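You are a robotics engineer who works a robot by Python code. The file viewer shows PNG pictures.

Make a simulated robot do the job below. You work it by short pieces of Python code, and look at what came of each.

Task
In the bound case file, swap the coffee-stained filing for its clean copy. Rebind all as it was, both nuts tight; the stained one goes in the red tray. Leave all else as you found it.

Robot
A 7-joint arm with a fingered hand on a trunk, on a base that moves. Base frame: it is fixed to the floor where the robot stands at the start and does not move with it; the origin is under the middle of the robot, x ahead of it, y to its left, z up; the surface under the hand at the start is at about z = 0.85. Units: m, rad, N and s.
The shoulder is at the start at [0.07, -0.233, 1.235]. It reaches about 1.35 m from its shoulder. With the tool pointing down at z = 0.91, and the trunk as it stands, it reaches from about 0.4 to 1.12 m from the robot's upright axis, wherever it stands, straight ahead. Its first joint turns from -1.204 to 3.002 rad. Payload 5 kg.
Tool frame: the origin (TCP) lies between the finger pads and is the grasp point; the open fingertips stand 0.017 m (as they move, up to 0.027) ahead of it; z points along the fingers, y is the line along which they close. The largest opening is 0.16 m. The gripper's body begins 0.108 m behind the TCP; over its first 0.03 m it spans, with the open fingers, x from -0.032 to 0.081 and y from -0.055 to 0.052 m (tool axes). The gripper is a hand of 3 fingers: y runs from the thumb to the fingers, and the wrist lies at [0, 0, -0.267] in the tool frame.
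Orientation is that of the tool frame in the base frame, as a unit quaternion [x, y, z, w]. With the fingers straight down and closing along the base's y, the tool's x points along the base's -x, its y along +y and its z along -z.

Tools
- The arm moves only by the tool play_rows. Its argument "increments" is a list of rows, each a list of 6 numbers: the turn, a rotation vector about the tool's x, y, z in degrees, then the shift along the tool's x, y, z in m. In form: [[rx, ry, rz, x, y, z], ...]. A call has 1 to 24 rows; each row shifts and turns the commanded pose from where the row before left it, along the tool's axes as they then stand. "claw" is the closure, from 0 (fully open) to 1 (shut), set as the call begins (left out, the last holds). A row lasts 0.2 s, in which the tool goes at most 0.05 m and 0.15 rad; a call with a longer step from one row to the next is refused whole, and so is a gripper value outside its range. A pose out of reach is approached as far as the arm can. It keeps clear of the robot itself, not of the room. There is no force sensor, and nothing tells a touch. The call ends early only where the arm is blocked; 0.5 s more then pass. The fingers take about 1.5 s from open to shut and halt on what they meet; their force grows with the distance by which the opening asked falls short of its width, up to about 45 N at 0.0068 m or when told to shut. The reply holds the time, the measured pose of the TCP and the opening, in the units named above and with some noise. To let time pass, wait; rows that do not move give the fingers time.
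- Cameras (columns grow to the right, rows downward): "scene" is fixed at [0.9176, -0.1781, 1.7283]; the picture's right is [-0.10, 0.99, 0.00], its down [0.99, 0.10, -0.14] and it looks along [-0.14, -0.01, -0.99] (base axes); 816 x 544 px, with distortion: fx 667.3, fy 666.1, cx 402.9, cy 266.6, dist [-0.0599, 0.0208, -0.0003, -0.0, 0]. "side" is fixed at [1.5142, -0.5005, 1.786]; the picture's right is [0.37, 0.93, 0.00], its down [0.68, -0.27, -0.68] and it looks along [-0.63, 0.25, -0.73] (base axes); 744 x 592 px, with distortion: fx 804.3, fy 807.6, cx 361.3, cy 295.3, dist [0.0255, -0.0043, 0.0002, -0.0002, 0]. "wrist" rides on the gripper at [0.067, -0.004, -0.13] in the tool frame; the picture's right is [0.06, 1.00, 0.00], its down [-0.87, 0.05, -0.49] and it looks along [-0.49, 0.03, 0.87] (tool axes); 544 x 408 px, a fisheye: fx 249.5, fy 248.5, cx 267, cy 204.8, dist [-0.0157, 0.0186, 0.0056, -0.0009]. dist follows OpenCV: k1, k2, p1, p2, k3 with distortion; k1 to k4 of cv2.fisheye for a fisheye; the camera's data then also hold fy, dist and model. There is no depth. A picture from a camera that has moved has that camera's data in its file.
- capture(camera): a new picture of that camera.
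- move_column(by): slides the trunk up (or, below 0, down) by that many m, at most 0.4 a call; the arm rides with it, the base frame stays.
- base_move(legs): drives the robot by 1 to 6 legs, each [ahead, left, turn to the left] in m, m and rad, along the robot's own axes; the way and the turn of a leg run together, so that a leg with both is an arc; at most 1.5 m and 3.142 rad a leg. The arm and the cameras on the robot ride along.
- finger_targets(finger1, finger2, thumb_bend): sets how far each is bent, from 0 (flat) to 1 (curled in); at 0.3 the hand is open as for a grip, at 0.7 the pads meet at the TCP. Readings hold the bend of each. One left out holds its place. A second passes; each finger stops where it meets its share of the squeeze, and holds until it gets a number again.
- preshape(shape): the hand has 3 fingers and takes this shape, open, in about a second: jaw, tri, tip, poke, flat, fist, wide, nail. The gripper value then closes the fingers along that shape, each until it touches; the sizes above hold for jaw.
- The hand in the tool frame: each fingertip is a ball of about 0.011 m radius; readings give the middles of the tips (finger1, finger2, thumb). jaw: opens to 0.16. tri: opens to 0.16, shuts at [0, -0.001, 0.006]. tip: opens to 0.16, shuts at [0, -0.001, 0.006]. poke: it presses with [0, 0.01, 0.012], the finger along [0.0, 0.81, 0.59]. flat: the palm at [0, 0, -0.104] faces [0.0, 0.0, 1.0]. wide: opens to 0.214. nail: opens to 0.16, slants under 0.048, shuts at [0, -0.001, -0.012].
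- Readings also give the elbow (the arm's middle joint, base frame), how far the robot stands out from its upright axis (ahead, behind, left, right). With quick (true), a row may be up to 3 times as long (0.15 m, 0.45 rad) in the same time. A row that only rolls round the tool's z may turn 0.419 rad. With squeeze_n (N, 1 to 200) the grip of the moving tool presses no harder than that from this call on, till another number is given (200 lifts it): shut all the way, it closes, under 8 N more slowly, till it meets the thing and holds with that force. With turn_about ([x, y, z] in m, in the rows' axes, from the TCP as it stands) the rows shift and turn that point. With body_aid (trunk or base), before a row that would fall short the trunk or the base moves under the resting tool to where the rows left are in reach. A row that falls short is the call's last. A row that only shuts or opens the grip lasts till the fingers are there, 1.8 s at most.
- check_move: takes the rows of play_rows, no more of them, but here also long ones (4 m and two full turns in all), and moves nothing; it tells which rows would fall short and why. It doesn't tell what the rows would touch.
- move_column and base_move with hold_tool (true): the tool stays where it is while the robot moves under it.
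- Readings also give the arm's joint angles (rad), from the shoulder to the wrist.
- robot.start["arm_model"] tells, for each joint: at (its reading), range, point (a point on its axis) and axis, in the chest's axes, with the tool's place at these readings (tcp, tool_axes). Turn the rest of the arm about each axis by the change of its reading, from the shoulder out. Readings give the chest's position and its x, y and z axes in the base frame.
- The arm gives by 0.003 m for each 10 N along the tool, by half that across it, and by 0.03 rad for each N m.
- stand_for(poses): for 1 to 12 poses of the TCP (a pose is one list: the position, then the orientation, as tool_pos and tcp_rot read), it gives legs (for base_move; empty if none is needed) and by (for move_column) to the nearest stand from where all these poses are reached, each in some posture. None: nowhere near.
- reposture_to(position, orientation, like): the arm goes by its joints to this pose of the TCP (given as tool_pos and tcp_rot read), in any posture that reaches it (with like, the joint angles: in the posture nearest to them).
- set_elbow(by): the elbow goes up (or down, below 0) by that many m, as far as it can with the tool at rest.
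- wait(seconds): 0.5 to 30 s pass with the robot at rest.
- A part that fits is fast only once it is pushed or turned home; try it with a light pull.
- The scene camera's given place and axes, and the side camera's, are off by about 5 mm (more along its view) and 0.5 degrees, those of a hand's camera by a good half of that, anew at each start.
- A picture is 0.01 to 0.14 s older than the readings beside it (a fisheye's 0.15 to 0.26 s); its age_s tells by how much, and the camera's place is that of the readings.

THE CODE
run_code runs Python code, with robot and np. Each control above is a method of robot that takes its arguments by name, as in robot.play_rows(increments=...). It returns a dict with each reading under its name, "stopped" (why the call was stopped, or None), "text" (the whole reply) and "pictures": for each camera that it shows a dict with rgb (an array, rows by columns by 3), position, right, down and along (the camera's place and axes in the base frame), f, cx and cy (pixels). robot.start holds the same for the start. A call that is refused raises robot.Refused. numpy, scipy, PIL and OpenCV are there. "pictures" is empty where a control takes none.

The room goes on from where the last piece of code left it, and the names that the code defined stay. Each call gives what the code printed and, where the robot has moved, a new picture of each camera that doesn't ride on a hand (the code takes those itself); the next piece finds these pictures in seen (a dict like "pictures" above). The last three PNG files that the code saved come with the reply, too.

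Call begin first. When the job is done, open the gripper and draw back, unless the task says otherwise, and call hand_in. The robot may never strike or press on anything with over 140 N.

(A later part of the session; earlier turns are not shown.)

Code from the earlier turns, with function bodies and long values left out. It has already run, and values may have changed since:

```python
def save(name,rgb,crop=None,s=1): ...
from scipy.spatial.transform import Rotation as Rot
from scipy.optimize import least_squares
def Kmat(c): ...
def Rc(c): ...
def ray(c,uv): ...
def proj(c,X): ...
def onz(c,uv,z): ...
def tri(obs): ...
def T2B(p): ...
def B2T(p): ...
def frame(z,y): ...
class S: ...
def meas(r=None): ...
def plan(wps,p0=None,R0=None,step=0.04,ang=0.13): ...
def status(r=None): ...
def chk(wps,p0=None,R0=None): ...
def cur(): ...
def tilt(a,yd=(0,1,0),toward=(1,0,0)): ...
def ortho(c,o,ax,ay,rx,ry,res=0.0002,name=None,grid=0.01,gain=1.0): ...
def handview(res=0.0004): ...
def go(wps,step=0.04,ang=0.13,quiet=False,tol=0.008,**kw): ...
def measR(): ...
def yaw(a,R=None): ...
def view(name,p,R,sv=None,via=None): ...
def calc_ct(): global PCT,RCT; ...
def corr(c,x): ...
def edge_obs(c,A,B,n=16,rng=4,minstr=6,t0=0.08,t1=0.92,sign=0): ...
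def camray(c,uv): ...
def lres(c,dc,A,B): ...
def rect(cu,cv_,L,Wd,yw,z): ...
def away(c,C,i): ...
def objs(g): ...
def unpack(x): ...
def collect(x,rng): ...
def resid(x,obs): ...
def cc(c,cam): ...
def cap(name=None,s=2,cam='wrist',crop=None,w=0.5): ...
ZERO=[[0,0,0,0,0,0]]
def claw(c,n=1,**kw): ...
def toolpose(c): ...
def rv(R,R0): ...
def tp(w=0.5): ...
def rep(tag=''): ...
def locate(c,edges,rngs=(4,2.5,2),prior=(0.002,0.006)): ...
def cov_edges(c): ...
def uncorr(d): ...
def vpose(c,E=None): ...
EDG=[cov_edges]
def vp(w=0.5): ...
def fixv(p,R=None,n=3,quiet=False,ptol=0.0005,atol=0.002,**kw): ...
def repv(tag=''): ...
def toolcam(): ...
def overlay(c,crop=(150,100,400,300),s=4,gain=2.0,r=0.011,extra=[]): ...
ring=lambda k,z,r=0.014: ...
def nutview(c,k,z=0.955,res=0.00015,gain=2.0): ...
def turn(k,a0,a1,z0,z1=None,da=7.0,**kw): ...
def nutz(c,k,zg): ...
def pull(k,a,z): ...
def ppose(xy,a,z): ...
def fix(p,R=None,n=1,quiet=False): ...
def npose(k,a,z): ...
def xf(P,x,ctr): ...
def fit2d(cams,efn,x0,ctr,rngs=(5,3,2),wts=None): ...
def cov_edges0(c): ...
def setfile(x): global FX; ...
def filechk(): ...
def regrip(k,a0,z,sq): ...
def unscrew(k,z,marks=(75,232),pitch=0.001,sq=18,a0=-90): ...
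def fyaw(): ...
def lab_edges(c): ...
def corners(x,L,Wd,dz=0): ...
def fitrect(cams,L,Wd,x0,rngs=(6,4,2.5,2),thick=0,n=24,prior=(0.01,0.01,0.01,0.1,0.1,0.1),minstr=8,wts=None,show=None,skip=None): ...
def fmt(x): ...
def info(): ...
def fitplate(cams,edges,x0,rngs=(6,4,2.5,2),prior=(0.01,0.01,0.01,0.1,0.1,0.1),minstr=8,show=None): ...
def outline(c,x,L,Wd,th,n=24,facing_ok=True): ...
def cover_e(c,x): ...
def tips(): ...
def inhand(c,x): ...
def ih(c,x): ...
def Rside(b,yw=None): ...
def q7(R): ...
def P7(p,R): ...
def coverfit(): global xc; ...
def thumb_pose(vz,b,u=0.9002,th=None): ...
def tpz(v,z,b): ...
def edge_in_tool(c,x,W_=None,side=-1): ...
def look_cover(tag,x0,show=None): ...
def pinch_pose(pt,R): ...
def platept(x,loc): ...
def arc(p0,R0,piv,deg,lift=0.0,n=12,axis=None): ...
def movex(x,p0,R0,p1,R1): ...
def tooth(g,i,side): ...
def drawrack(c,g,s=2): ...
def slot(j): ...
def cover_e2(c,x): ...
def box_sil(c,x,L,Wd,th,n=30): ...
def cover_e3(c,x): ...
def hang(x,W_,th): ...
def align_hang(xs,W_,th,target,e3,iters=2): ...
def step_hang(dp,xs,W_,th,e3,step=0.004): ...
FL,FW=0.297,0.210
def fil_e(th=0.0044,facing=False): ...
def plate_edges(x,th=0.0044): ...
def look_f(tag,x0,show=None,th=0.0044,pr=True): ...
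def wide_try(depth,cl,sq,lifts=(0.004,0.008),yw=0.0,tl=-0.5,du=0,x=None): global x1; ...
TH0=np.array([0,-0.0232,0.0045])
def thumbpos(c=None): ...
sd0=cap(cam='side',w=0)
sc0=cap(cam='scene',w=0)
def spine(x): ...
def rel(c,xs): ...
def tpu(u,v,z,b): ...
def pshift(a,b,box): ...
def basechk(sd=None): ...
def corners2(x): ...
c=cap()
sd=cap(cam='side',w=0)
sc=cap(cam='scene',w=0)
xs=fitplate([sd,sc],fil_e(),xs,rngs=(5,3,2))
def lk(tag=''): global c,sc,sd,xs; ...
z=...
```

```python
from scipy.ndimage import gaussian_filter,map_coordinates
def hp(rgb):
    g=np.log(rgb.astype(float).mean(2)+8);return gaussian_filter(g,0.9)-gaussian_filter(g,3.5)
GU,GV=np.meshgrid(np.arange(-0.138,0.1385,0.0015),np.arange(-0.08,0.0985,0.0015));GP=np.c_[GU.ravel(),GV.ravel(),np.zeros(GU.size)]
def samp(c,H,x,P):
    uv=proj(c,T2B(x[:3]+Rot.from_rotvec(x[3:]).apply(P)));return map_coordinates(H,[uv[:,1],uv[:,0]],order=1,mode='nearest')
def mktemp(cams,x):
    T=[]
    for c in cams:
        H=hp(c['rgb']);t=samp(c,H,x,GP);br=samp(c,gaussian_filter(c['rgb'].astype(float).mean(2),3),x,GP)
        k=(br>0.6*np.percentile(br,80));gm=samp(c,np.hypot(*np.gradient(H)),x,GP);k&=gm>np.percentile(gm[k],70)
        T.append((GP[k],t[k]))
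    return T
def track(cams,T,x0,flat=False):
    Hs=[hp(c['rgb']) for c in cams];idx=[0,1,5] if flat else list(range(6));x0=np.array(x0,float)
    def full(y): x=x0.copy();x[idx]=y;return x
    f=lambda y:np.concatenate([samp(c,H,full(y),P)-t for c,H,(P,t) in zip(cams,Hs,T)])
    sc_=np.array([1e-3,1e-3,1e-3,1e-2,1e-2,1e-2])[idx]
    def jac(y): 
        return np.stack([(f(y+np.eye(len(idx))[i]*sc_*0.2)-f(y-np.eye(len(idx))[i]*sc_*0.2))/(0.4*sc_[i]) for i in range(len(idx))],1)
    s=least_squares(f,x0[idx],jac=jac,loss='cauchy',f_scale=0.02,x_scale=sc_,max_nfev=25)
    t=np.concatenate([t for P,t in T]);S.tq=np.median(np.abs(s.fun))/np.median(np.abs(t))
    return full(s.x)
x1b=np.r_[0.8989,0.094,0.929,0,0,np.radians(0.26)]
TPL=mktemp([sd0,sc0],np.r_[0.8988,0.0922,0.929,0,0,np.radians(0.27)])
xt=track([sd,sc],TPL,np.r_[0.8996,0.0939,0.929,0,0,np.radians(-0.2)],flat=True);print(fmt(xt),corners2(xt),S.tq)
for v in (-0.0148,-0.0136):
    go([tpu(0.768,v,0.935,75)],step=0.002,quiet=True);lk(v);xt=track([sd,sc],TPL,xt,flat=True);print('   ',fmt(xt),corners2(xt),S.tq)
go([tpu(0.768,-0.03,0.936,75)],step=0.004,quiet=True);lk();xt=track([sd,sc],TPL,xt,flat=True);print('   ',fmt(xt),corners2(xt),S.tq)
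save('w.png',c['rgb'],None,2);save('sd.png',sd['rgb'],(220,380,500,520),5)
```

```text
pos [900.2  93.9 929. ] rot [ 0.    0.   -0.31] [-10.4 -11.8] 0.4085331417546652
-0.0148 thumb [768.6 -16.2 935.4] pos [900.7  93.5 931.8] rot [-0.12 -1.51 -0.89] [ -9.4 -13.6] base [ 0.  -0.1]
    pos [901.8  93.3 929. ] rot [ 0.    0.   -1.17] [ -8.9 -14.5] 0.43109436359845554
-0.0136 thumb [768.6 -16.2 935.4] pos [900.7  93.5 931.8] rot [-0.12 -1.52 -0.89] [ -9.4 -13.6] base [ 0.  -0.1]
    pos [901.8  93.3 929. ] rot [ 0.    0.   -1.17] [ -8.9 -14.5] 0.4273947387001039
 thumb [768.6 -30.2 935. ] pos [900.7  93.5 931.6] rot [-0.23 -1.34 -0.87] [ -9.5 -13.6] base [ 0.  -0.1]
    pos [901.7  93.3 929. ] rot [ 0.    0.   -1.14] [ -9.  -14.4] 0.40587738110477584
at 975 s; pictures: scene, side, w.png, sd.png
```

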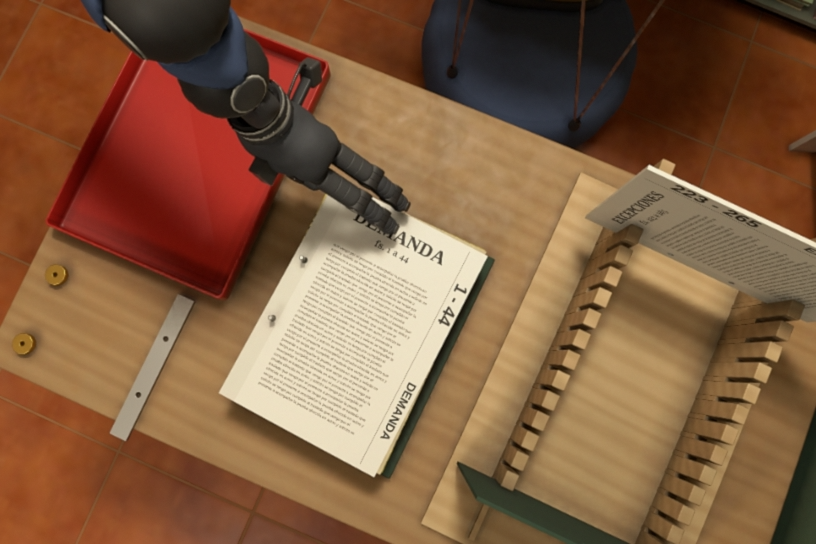

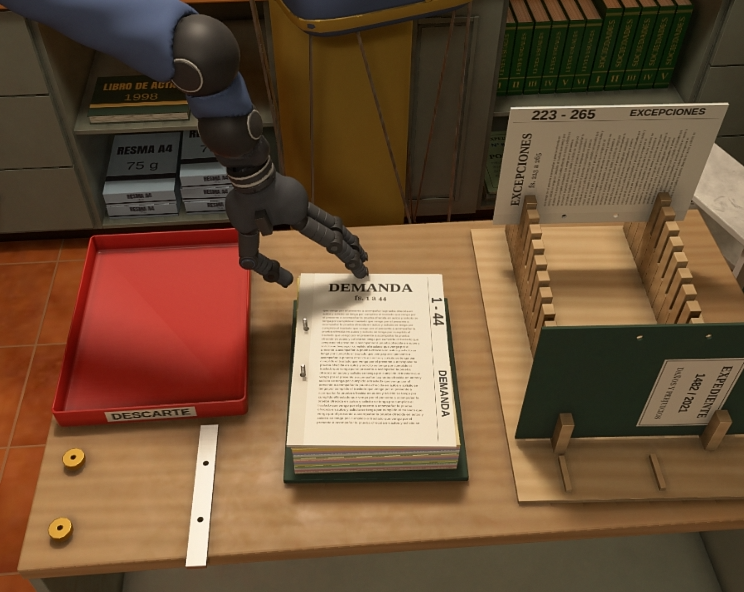

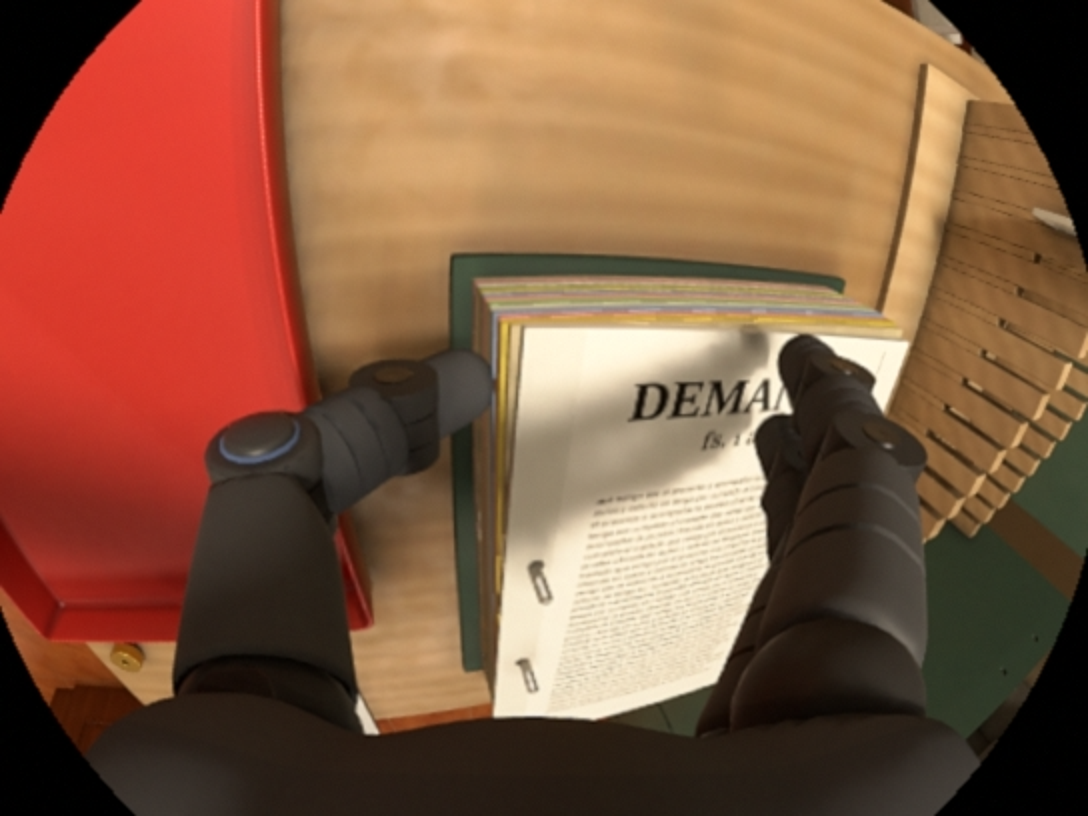

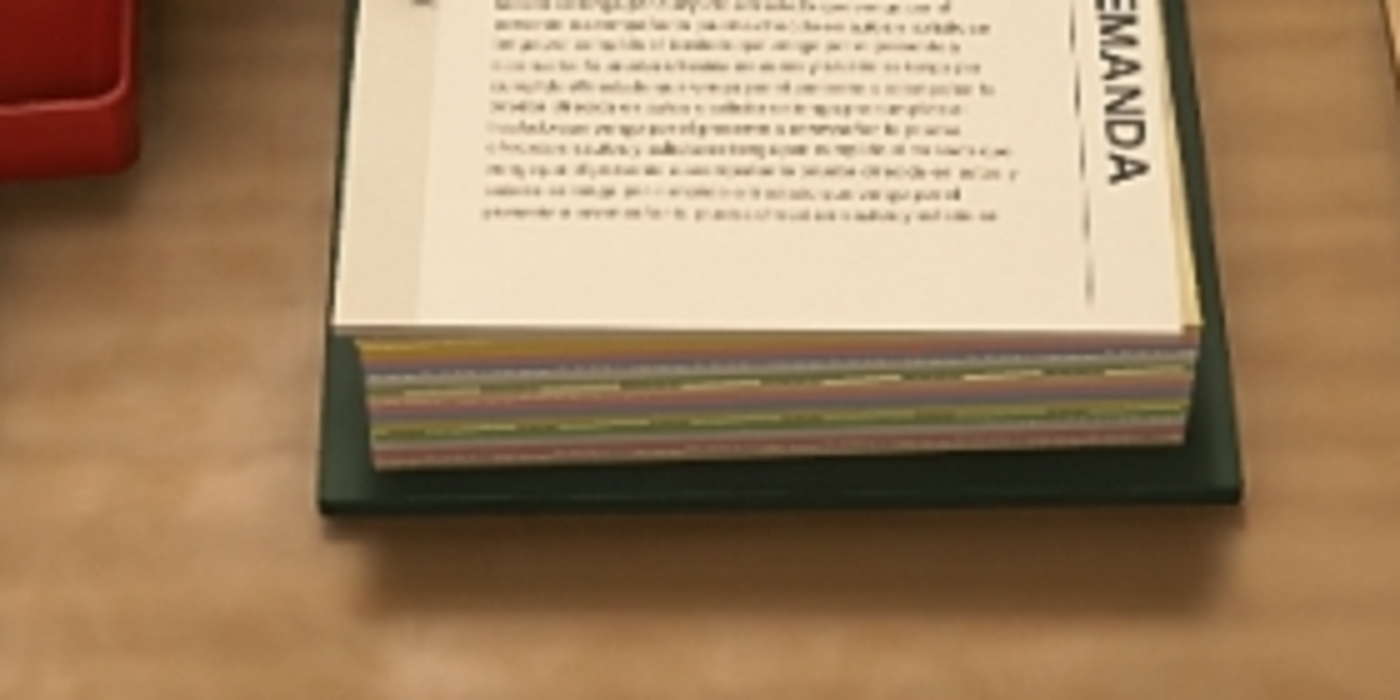

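```python
def lkt(tag='',flat=False,guess=None):
    global xt,c,sd,sc
    c=cap();sd=cap(cam='side',w=0);sc=cap(cam='scene',w=0);xt=track([sd,sc],TPL,xt if guess is None else guess,flat=flat)
    p,R=toolpose(c);cs=[np.round(platept(xt,[s*0.135,-FW/2,0])[1:]*1000,1).tolist() for s in(-1,1)]
    print(tag,'thumb',np.round(B2T(p+R@TH0)*1000,1),fmt(xt),cs,'q',round(S.tq,2),'base',basechk(sd)[2:])
go([tpu(0.768,-0.036,0.955,72),tpu(0.90,-0.040,0.965,62),tpu(1.035,-0.036,0.95,55),tpu(1.035,-0.032,0.9125,55)],step=0.025,quiet=True)
lkt('pre');EDG[0]=plate_edges(np.r_[xt[:2],0.929,0,0,xt[5]])
go([tpu(1.035,-0.022,0.9125,55),tpu(1.035,-0.0178,0.9125,55)],step=0.003,quiet=True);lkt('in')
save('w0.png',c['rgb'],(150,50,400,250),4)
for z in (0.9165,0.9195,0.9225):
    go([tpu(1.035,-0.0178,z,55)],step=0.002,quiet=True);lkt(z)
save('w.png',c['rgb'],(150,50,400,250),4);save('sd.png',sd['rgb'],(220,380,500,520),5)
```

```text
pre thumb [1034.7  -32.5  910.3] pos [901.7  93.3 929. ] rot [ 0.02  0.   -1.13] [[-9.0, 929.0], [-14.4, 929.0]] q 0.39 base [ 0.  -0.1]
in thumb [1033.4  -19.9  910.1] pos [901.1  93.1 928.9] rot [ 0.06 -0.04 -0.9 ] [[-9.7, 928.7], [-14.0, 928.9]] q 0.4 base [ 0.1 -0.2]
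0.9165 thumb [1033.3  -19.2  914.2] pos [900.7  93.  928.9] rot [ 0.04 -0.03 -0.74] [[-10.2, 928.8], [-13.7, 928.9]] q 0.39 base [ 0.  -0.2]
0.9195 thumb [1034.6  -18.9  917.1] pos [900.3  93.9 928.9] rot [ 0.05 -0.01 -0.33] [[-10.3, 928.8], [-11.9, 928.9]] q 0.4 base [ 0.1 -0.2]
0.9225 thumb [1032.7  -18.   918.8] pos [899.6  94.2 928.9] rot [-0.08 -0.01  0.09] [[-11.0, 929.1], [-10.6, 929.1]] q 0.43 base [ 0.  -0.3]
at 984 s; pictures: scene, side, w0.png, w.png, sd.png
```

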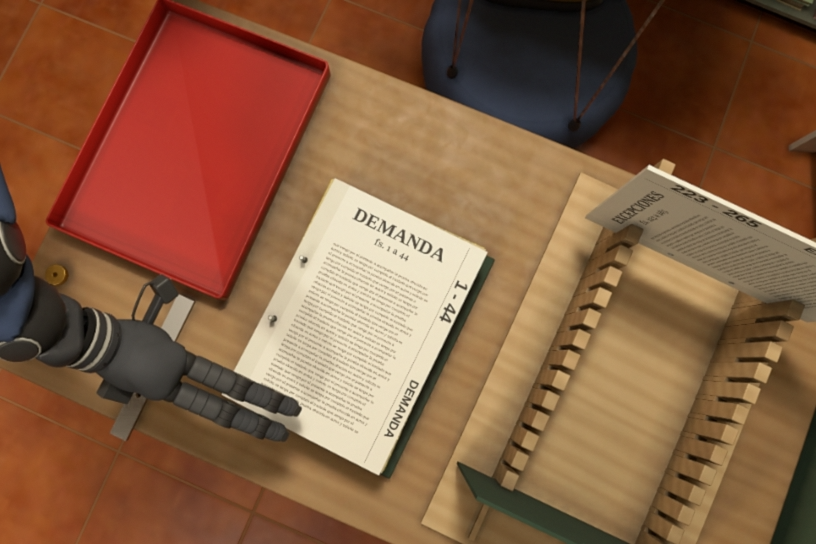

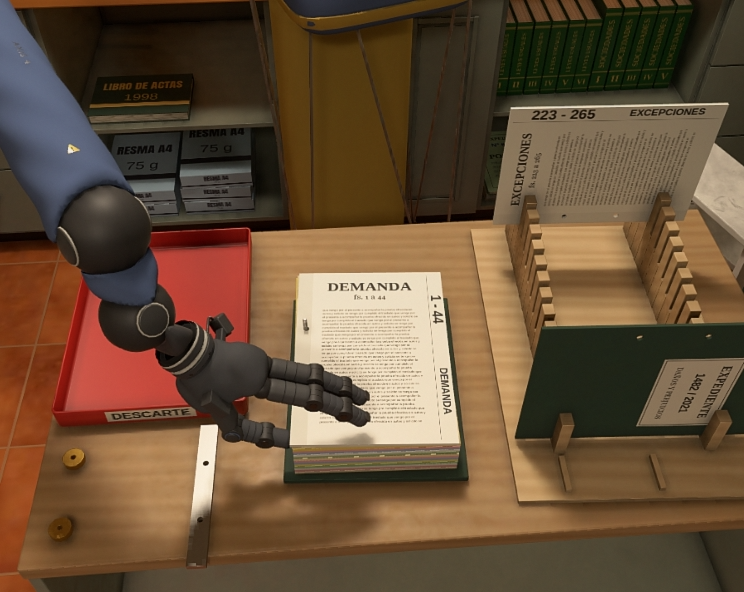

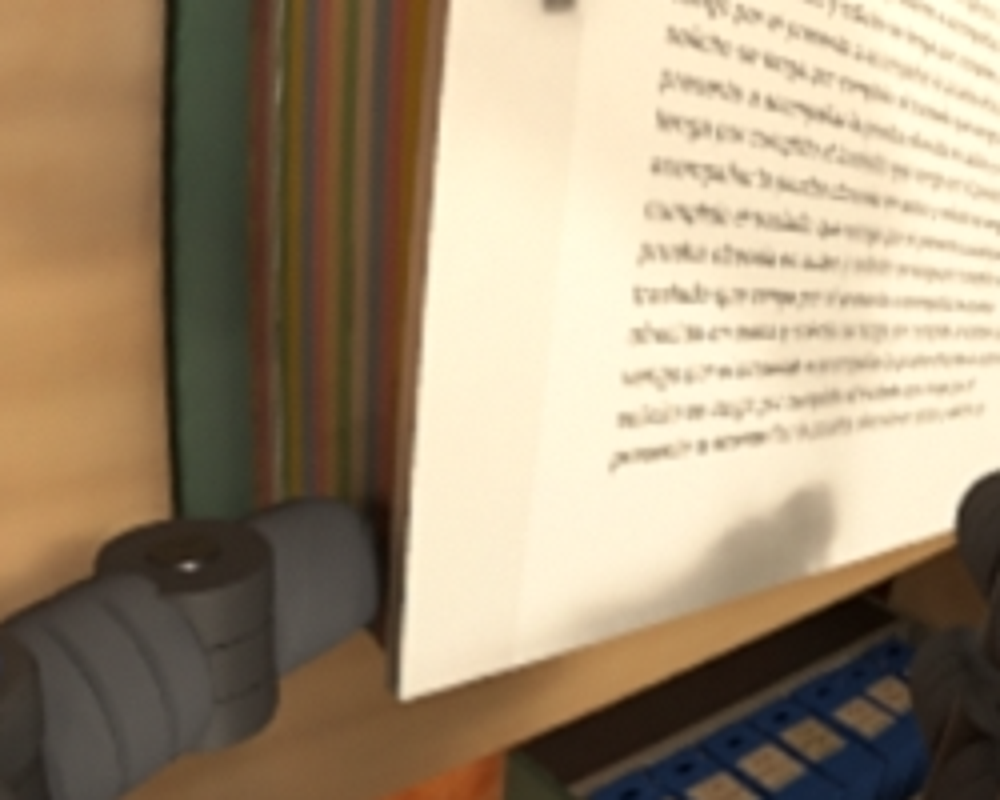

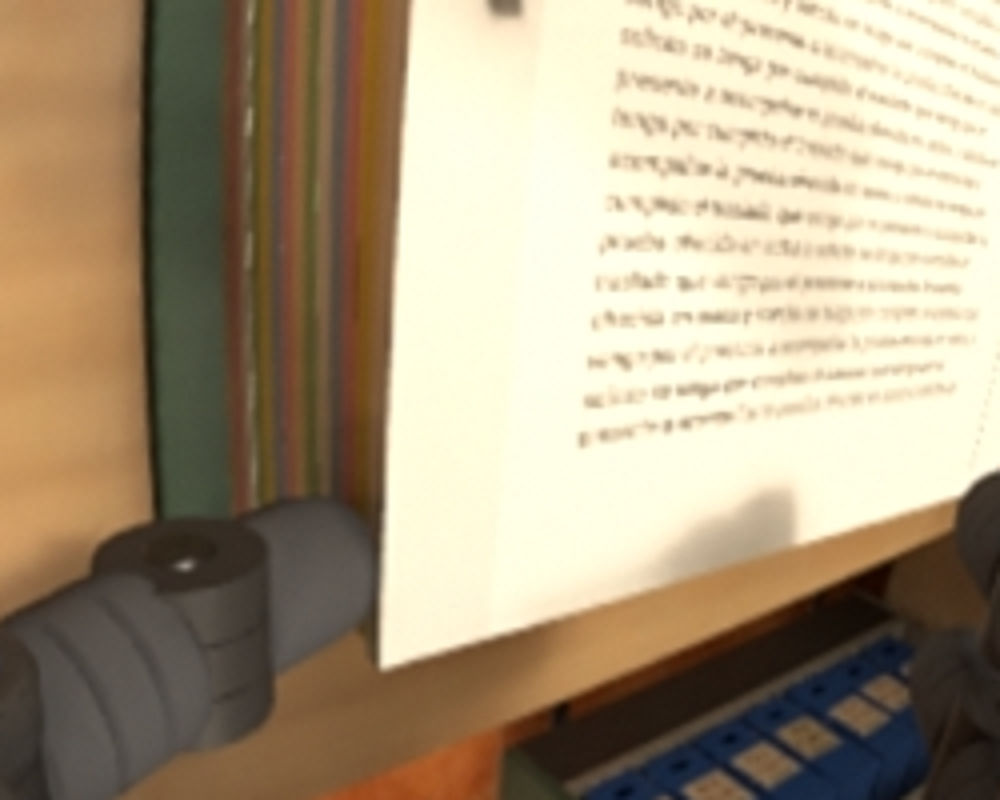

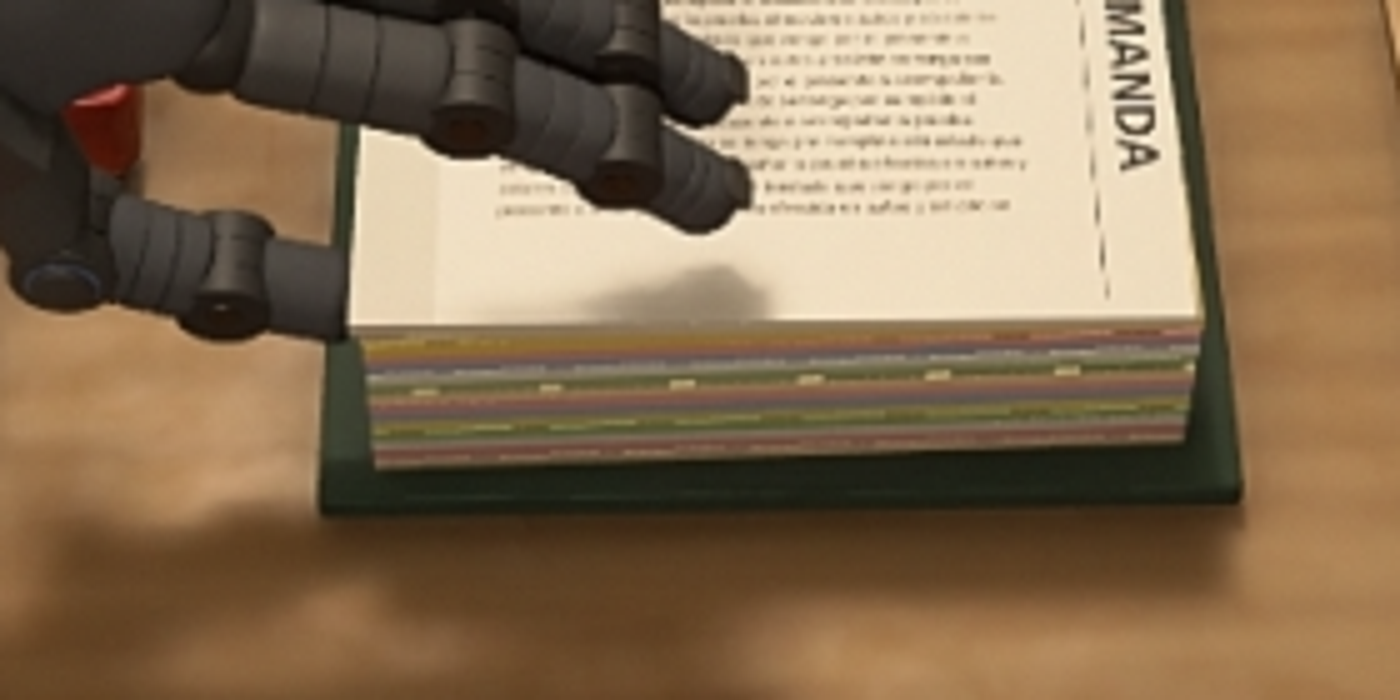

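```python
def thumb_now():
    c=cap();p,R=toolpose(c);p2,R2=meas();return B2T((p+R@TH0+p2+R2@TH0)/2)
def twist(top,vs=(-0.019,-0.016,-0.0145,-0.0135),h=0.0072,u=0.766):
    fix(*tpu(u,-0.027,top+h,75),n=2,quiet=True);print('thumb',np.round(thumb_now()*1000,1))
    for v in vs:
        go([tpu(u,v,top+h,75)],step=0.0015,quiet=True);lkt(v,flat=True)
xt=np.r_[xt[:2],0.929,0,0,xt[5]]
go([tpu(1.035,-0.034,0.9225,55),tpu(1.035,-0.036,0.955,55),tpu(0.90,-0.040,0.965,62),tpu(0.766,-0.032,0.95,75),tpu(0.766,-0.030,0.9365,75)],step=0.025,quiet=True)
twist(0.929)
go([tpu(0.766,-0.03,0.938,75)],step=0.004,quiet=True);lkt(flat=True)
save('sd.png',sd['rgb'],(220,380,500,520),5)
```

```text
thumb [765.2 -28.1 937.3]
-0.019 thumb [764.7 -19.9 937.2] pos [899.6  94.2 929. ] rot [0.   0.   0.08] [[-11.0, 929.0], [-10.6, 929.0]] q 0.45 base [ 0.1 -0.2]
-0.016 thumb [765.  -18.2 937.8] pos [899.7  94.2 929. ] rot [0.   0.   0.06] [[-11.0, 929.0], [-10.7, 929.0]] q 0.46 base [ 0.  -0.2]
-0.0145 thumb [764.7 -16.6 938.1] pos [900.  94. 929.] rot [ 0.    0.   -0.13] [[-10.7, 929.0], [-11.3, 929.0]] q 0.41 base [ 0.  -0.2]
-0.0135 thumb [765.  -15.2 937.5] pos [900.4  93.9 929. ] rot [ 0.    0.   -0.36] [[-10.3, 929.0], [-12.0, 929.0]] q 0.42 base [ 0.  -0.3]
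 thumb [765.9 -32.2 938.6] pos [900.4  93.9 929. ] rot [ 0.    0.   -0.34] [[-10.3, 929.0], [-11.9, 929.0]] q 0.4 base [ 0.  -0.2]
at 998 s; pictures: scene, side, sd.png
```

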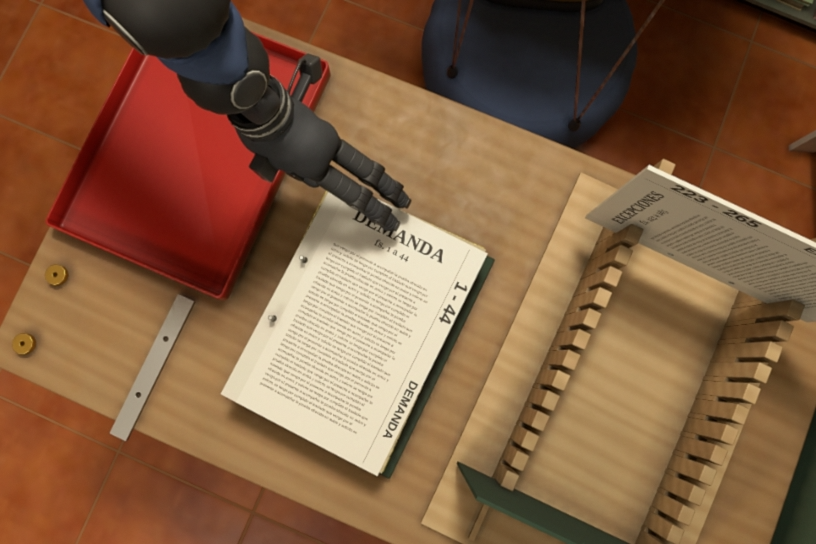

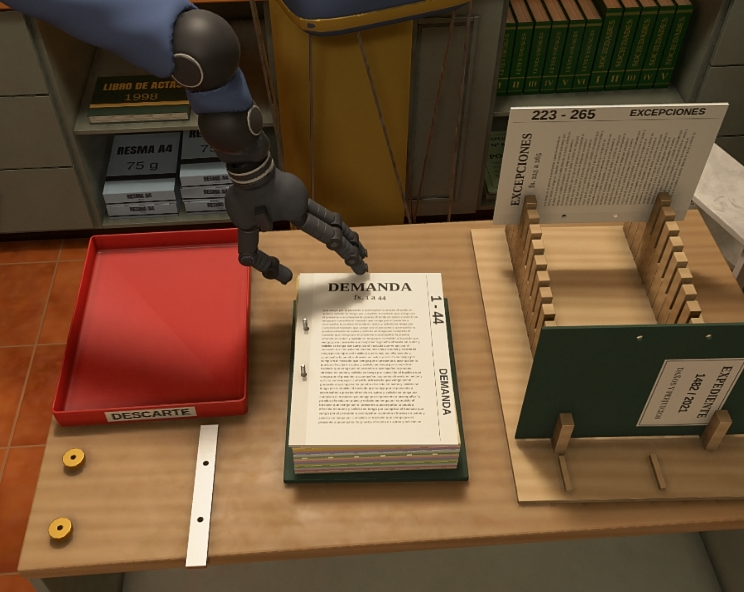

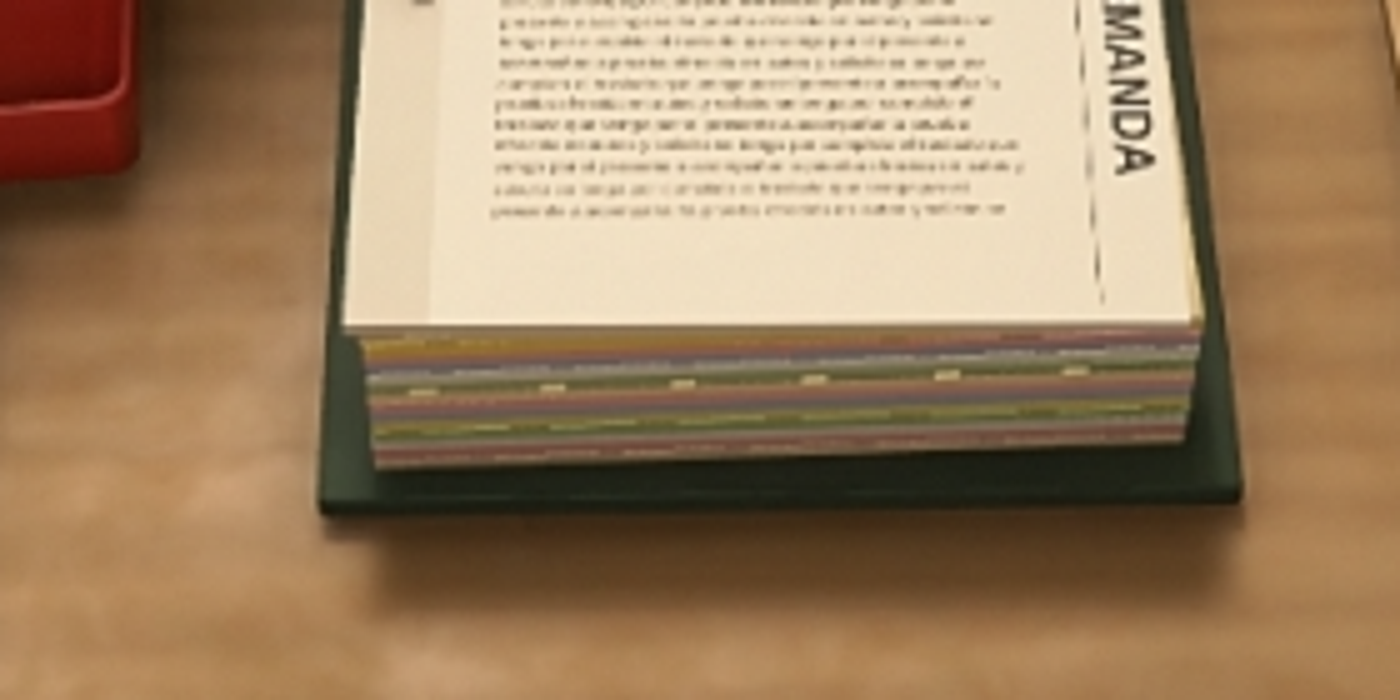

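```python
def twist(top,h=0.0062,u=0.766,v0=-0.019,goal=-1.08):
    fix(*tpu(u,-0.027,top+h,75),n=2,quiet=True);print('thumb',np.round(thumb_now()*1000,1))
    v=v0;last=9
    while v<-0.0105:
        go([tpu(u,v,top+h,75)],step=0.0015,quiet=True);lkt(round(v,4),flat=True);y=np.degrees(xt[5])
        if y<goal: break
        v+=np.clip((y+1.2)*0.0020,0.0008,0.003)
go([tpu(0.766,-0.030,0.9352,75)],quiet=True)
twist(0.929,v0=-0.017)
go([tpu(0.766,-0.03,0.937,75)],step=0.004,quiet=True);lkt(flat=True)
go([tpu(0.768,-0.036,0.955,72),tpu(0.90,-0.040,0.965,60),tpu(1.04,-0.036,0.95,45),tpu(1.04,-0.030,0.9135,45)],step=0.025,quiet=True)
fix(*tpu(1.04,-0.026,0.9135,45),n=2,quiet=True);lkt('pre',flat=True);print(thumb_now())
save('sd.png',sd['rgb'],(220,380,500,520),5);save('w.png',c['rgb'],(150,80,450,300),4)
```

```text
thumb [766.2 -25.8 934.8]
-0.017 thumb [765.8 -17.9 935.3] pos [900.4  93.8 929. ] rot [ 0.    0.   -0.39] [[-10.2, 929.0], [-12.1, 929.0]] q 0.42 base [ 0.  -0.2]
-0.0154 thumb [766.8 -16.9 933.8] pos [901.4  93.4 929. ] rot [ 0.    0.   -0.97] [[-9.3, 929.0], [-13.8, 929.0]] q 0.42 base [ 0.  -0.2]
-0.0146 thumb [765.3 -14.  935.9] pos [901.5  93.3 929. ] rot [ 0.   0.  -1.1] [[-9.0, 929.0], [-14.2, 929.0]] q 0.43 base [ 0.  -0.1]
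 thumb [766.9 -30.6 935.9] pos [901.6  93.4 929. ] rot [ 0.   0.  -1.1] [[-9.0, 929.0], [-14.2, 929.0]] q 0.4 base [ 0.  -0.2]
pre thumb [1039.8  -25.6  914.1] pos [901.6  93.4 929. ] rot [ 0.   0.  -1.1] [[-9.0, 929.0], [-14.2, 929.0]] q 0.38 base [ 0.  -0.1]
[ 1.0399 -0.025   0.914 ]
at 1014 s; pictures: scene, side, sd.png, w.png
```

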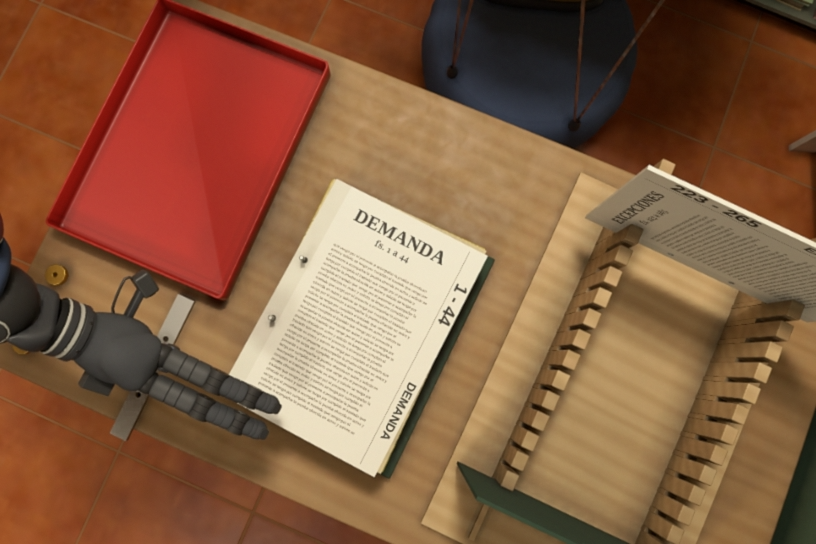

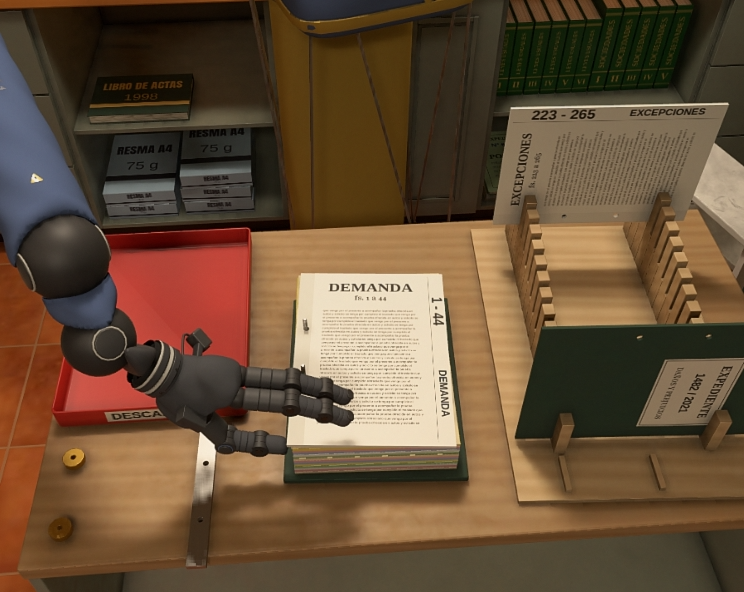

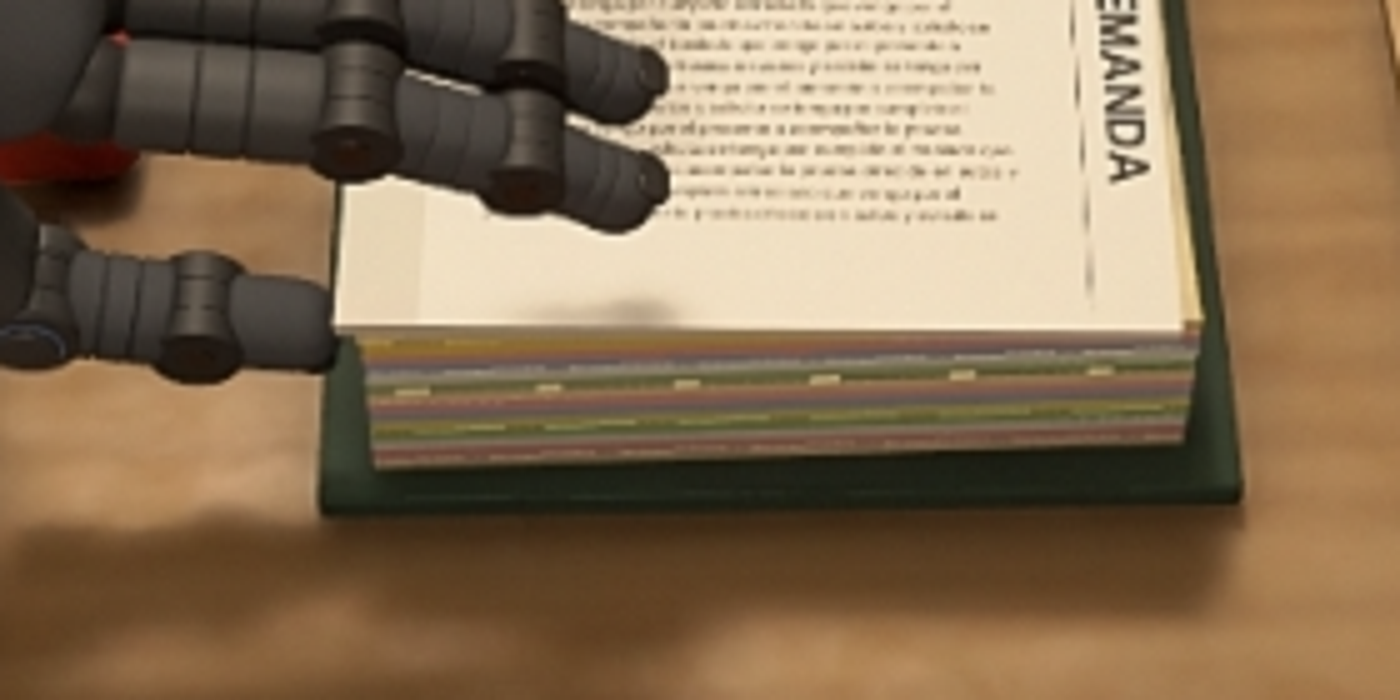

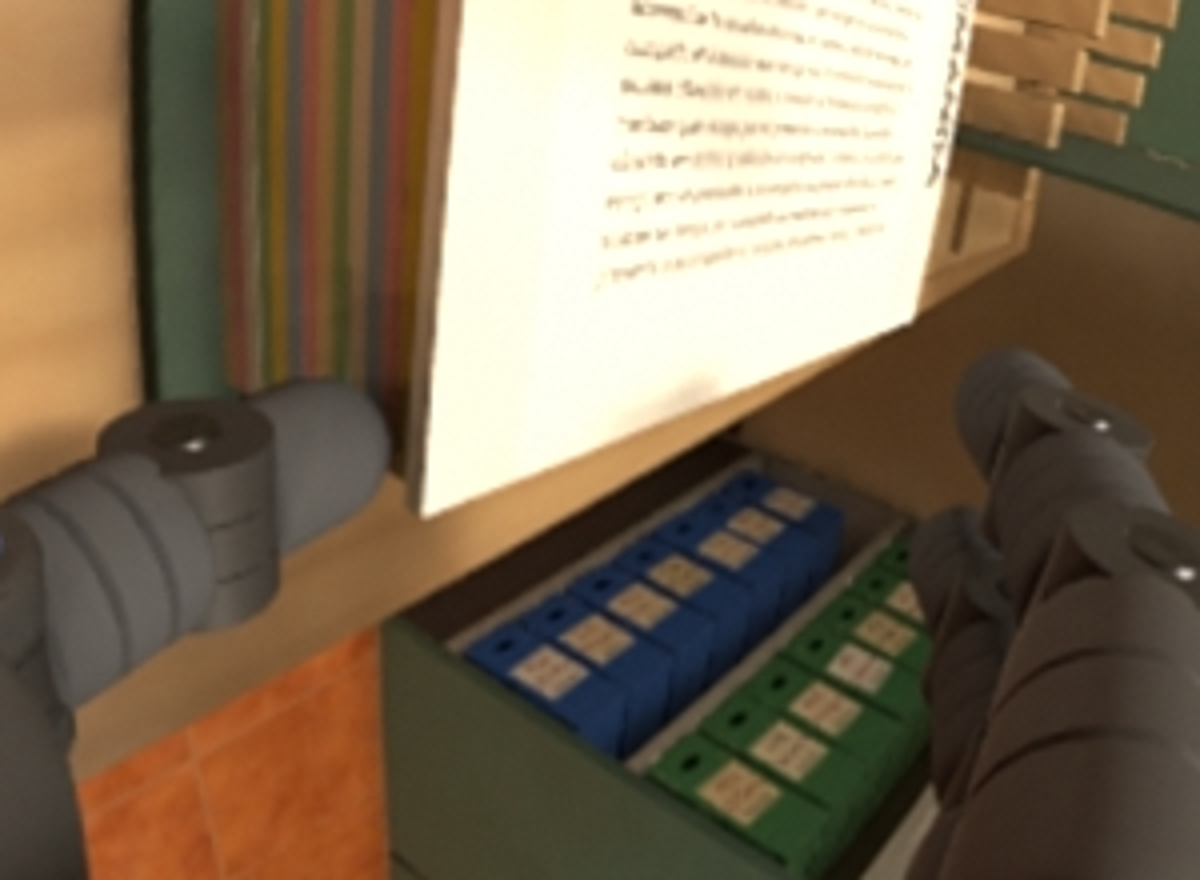

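```python
go([tpu(1.031,-0.024,0.9135,45),tpu(1.031,-0.0175,0.9135,45)],step=0.003,quiet=True);lkt('in',flat=True)
S.last=robot.play_rows(increments=ZERO,squeeze_n=4)
S.last=robot.finger_targets(finger1=0.55,finger2=0.55);print(S.last['bend'],tips())
S.last=robot.finger_targets(finger1=0.75,finger2=0.75);print(S.last['bend'],tips())
S.last=robot.wait(seconds=1);print(S.last['bend'],tips())
lkt('closed')
save('sd.png',sd['rgb'],(220,380,500,520),5);save('w.png',c['rgb'],(150,80,450,300),4)
```

```text
in thumb [1032.1  -19.2  915.1] pos [900.7  93.1 929. ] rot [ 0.    0.   -0.83] [[-9.9, 929.0], [-13.8, 929.0]] q 0.38 base [ 0.1 -0.2]
[0.35, 0.35, 0.64] [[14.5, 79.5, 10.3], [-15.7, 79.4, 10.2], [-0.1, -24.2, 4.7]]
[0.41, 0.41, 0.64] [[14.6, 66.5, 12.7], [-14.4, 65.8, 12.4], [-0.1, -24.2, 4.7]]
[0.48, 0.48, 0.64] [[14.6, 51.4, 12.7], [-15.4, 51.1, 12.6], [-0.1, -24.2, 4.7]]
closed thumb [1032.   -19.2  915. ] pos [900.2  93.6 925.4] rot [-0.02  0.31 -1.06] [[-8.9, 926.2], [-13.9, 924.7]] q 1.03 base [ 0.1 -0.2]
at 1021 s; pictures: scene, side, sd.png, w.png
```

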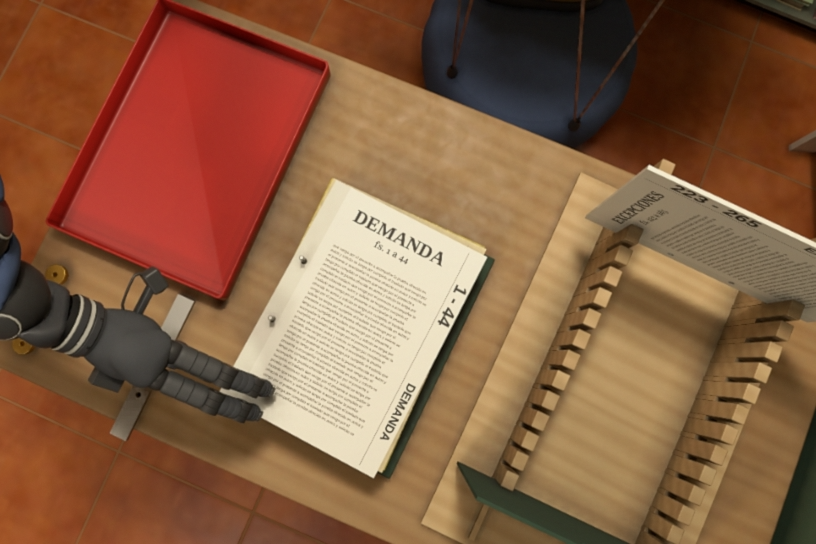

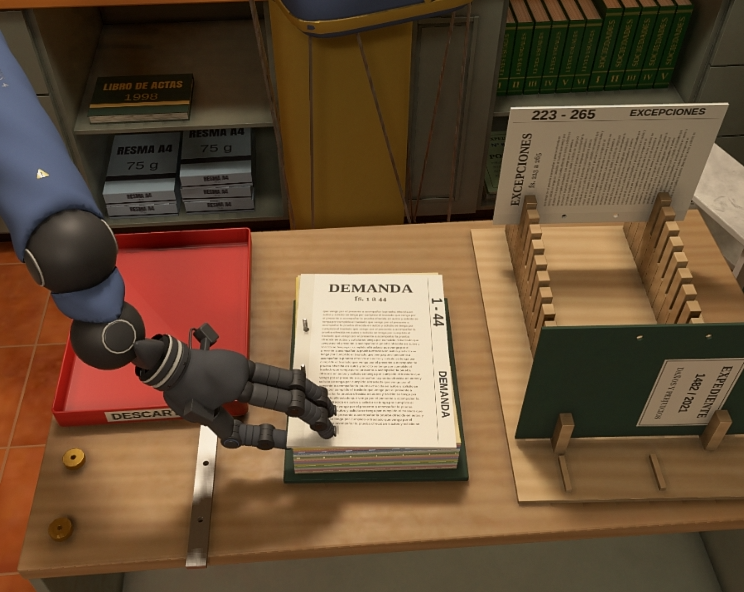

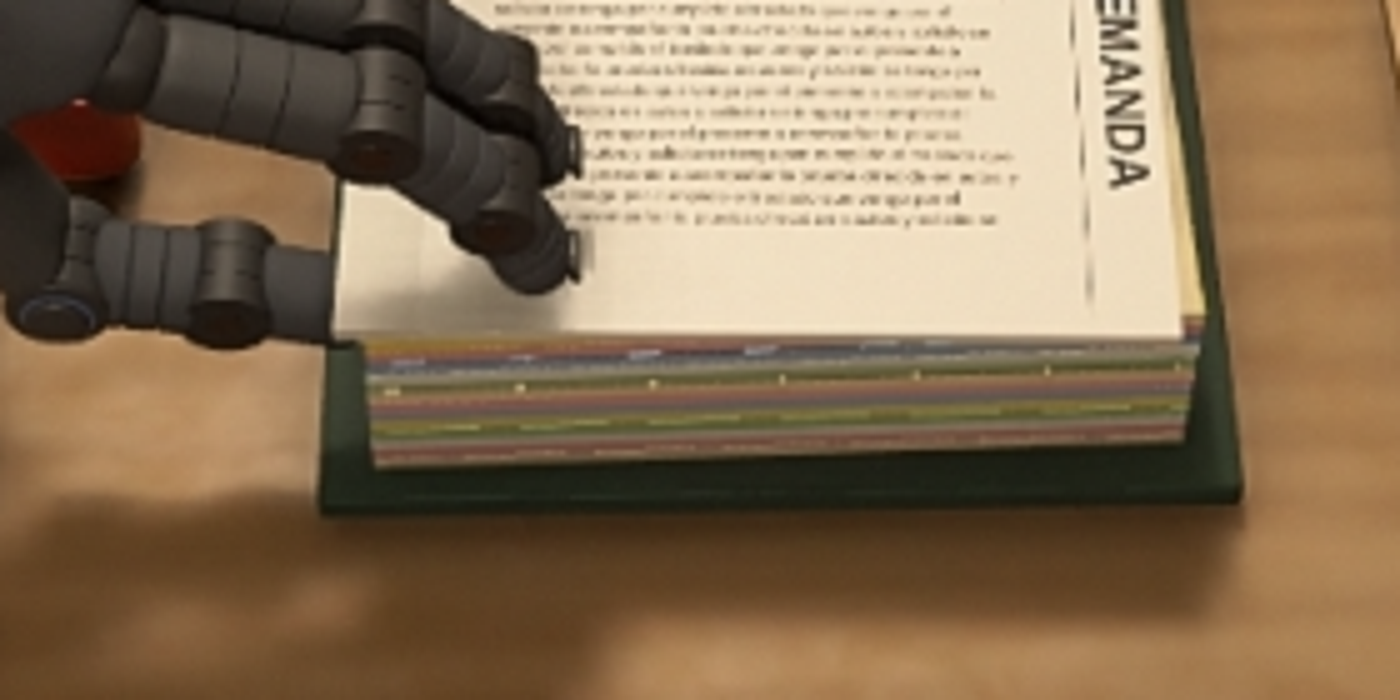

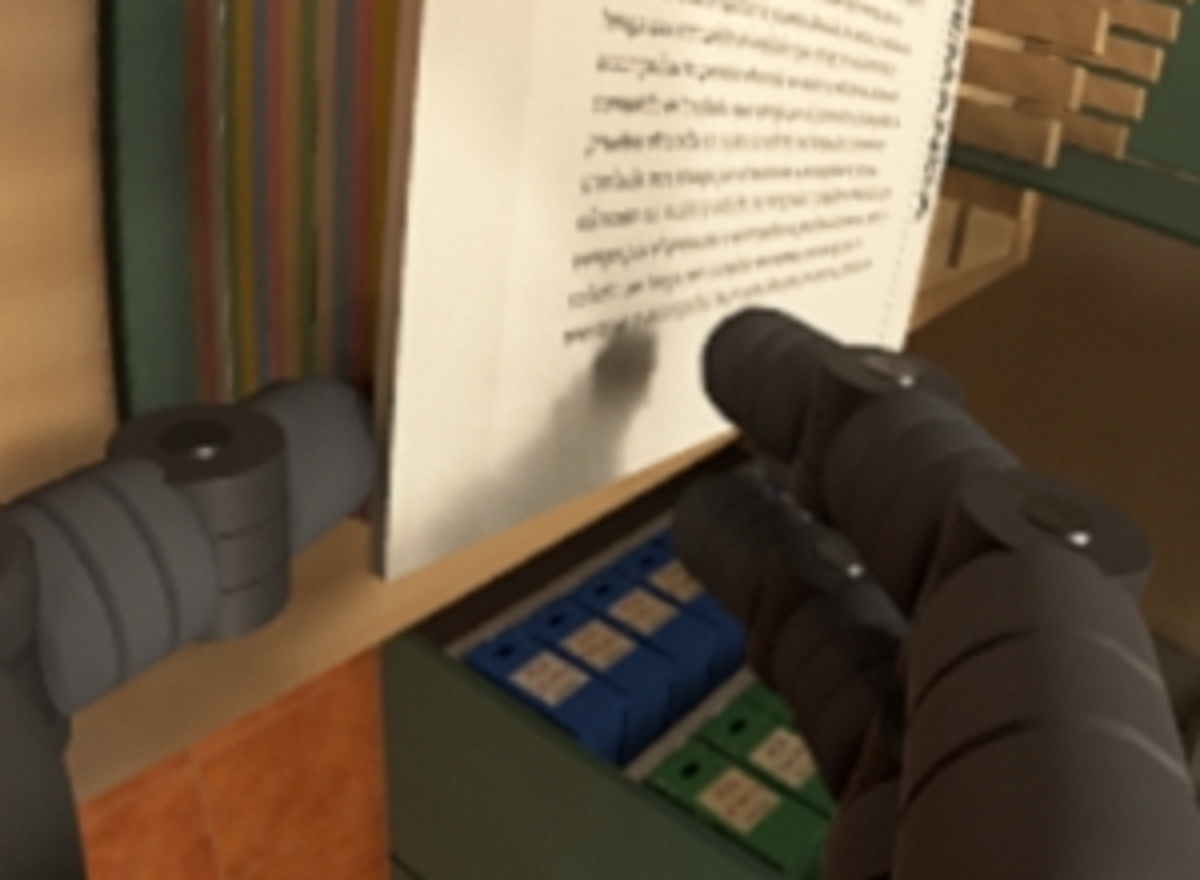

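```python
def track_ms(cams,T,x0,flat=True,dus=(-0.002,0,0.002),dys=(0,)):
    best=None
    for du in dus:
        for dy in dys:
            x=track(cams,T,x0+np.r_[du,0,0,0,0,np.radians(dy)],flat=flat)
            if best is None or S.tq<best[0]: best=(S.tq,x)
            if S.tq<0.55: return x
    S.tq=best[0];return best[1]
def lkt(tag='',flat=False,guess=None):
    global xt,c,sd,sc
    c=cap();sd=cap(cam='side',w=0);sc=cap(cam='scene',w=0);x0=xt if guess is None else guess
    xt=track([sd,sc],TPL,x0,flat=flat)
    if S.tq>0.65: xt=track_ms([sd,sc],TPL,x0,flat=flat,dus=(0.002,-0.002,0.004,-0.004))
    p,R=toolpose(c);cs=[np.round(platept(xt,[s*0.135,-FW/2,0])[1:]*1000,1).tolist() for s in(-1,1)]
    print(tag,'thumb',np.round(B2T(p+R@TH0)*1000,1),fmt(xt),cs,'q',round(S.tq,2),'base',basechk(sd)[2:],S.last['bend'])
xt=np.r_[0.9025,0.0934,0.929,0,0,np.radians(-1.1)]
for i in range(3):
    lkt('closing',flat=True);print(tips())
save('sd.png',sd['rgb'],(220,380,500,520),5);save('w.png',c['rgb'],(150,80,450,300),4)
```

```text
closing thumb [1032.   -19.   914.9] pos [903.   93.3 929. ] rot [ 0.    0.   -1.15] [[-9.0, 929.0], [-14.3, 929.0]] q 0.36 base [ 0.1 -0.3] [0.54, 0.54, 0.64]
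[[15.7, 38.8, 13.1], [-15.3, 39.6, 12.4], [-0.1, -24.2, 4.7]]
closing thumb [1032.2  -18.8  914.9] pos [903.   93.3 929. ] rot [ 0.    0.   -1.14] [[-9.0, 929.0], [-14.3, 929.0]] q 0.36 base [ 0.1 -0.3] [0.58, 0.58, 0.64]
[[15.1, 32.6, 11.5], [-14.6, 32.2, 10.7], [-0.1, -24.2, 4.7]]
closing thumb [1032.1  -19.5  915.1] pos [903.   93.3 929. ] rot [ 0.    0.   -1.15] [[-9.0, 929.0], [-14.4, 929.0]] q 0.36 base [ 0.1 -0.3] [0.61, 0.61, 0.64]
[[14.3, 25.6, 9.8], [-14.7, 26.0, 9.6], [-0.1, -24.2, 4.7]]
at 1022 s; pictures: scene, side, sd.png, w.png
```

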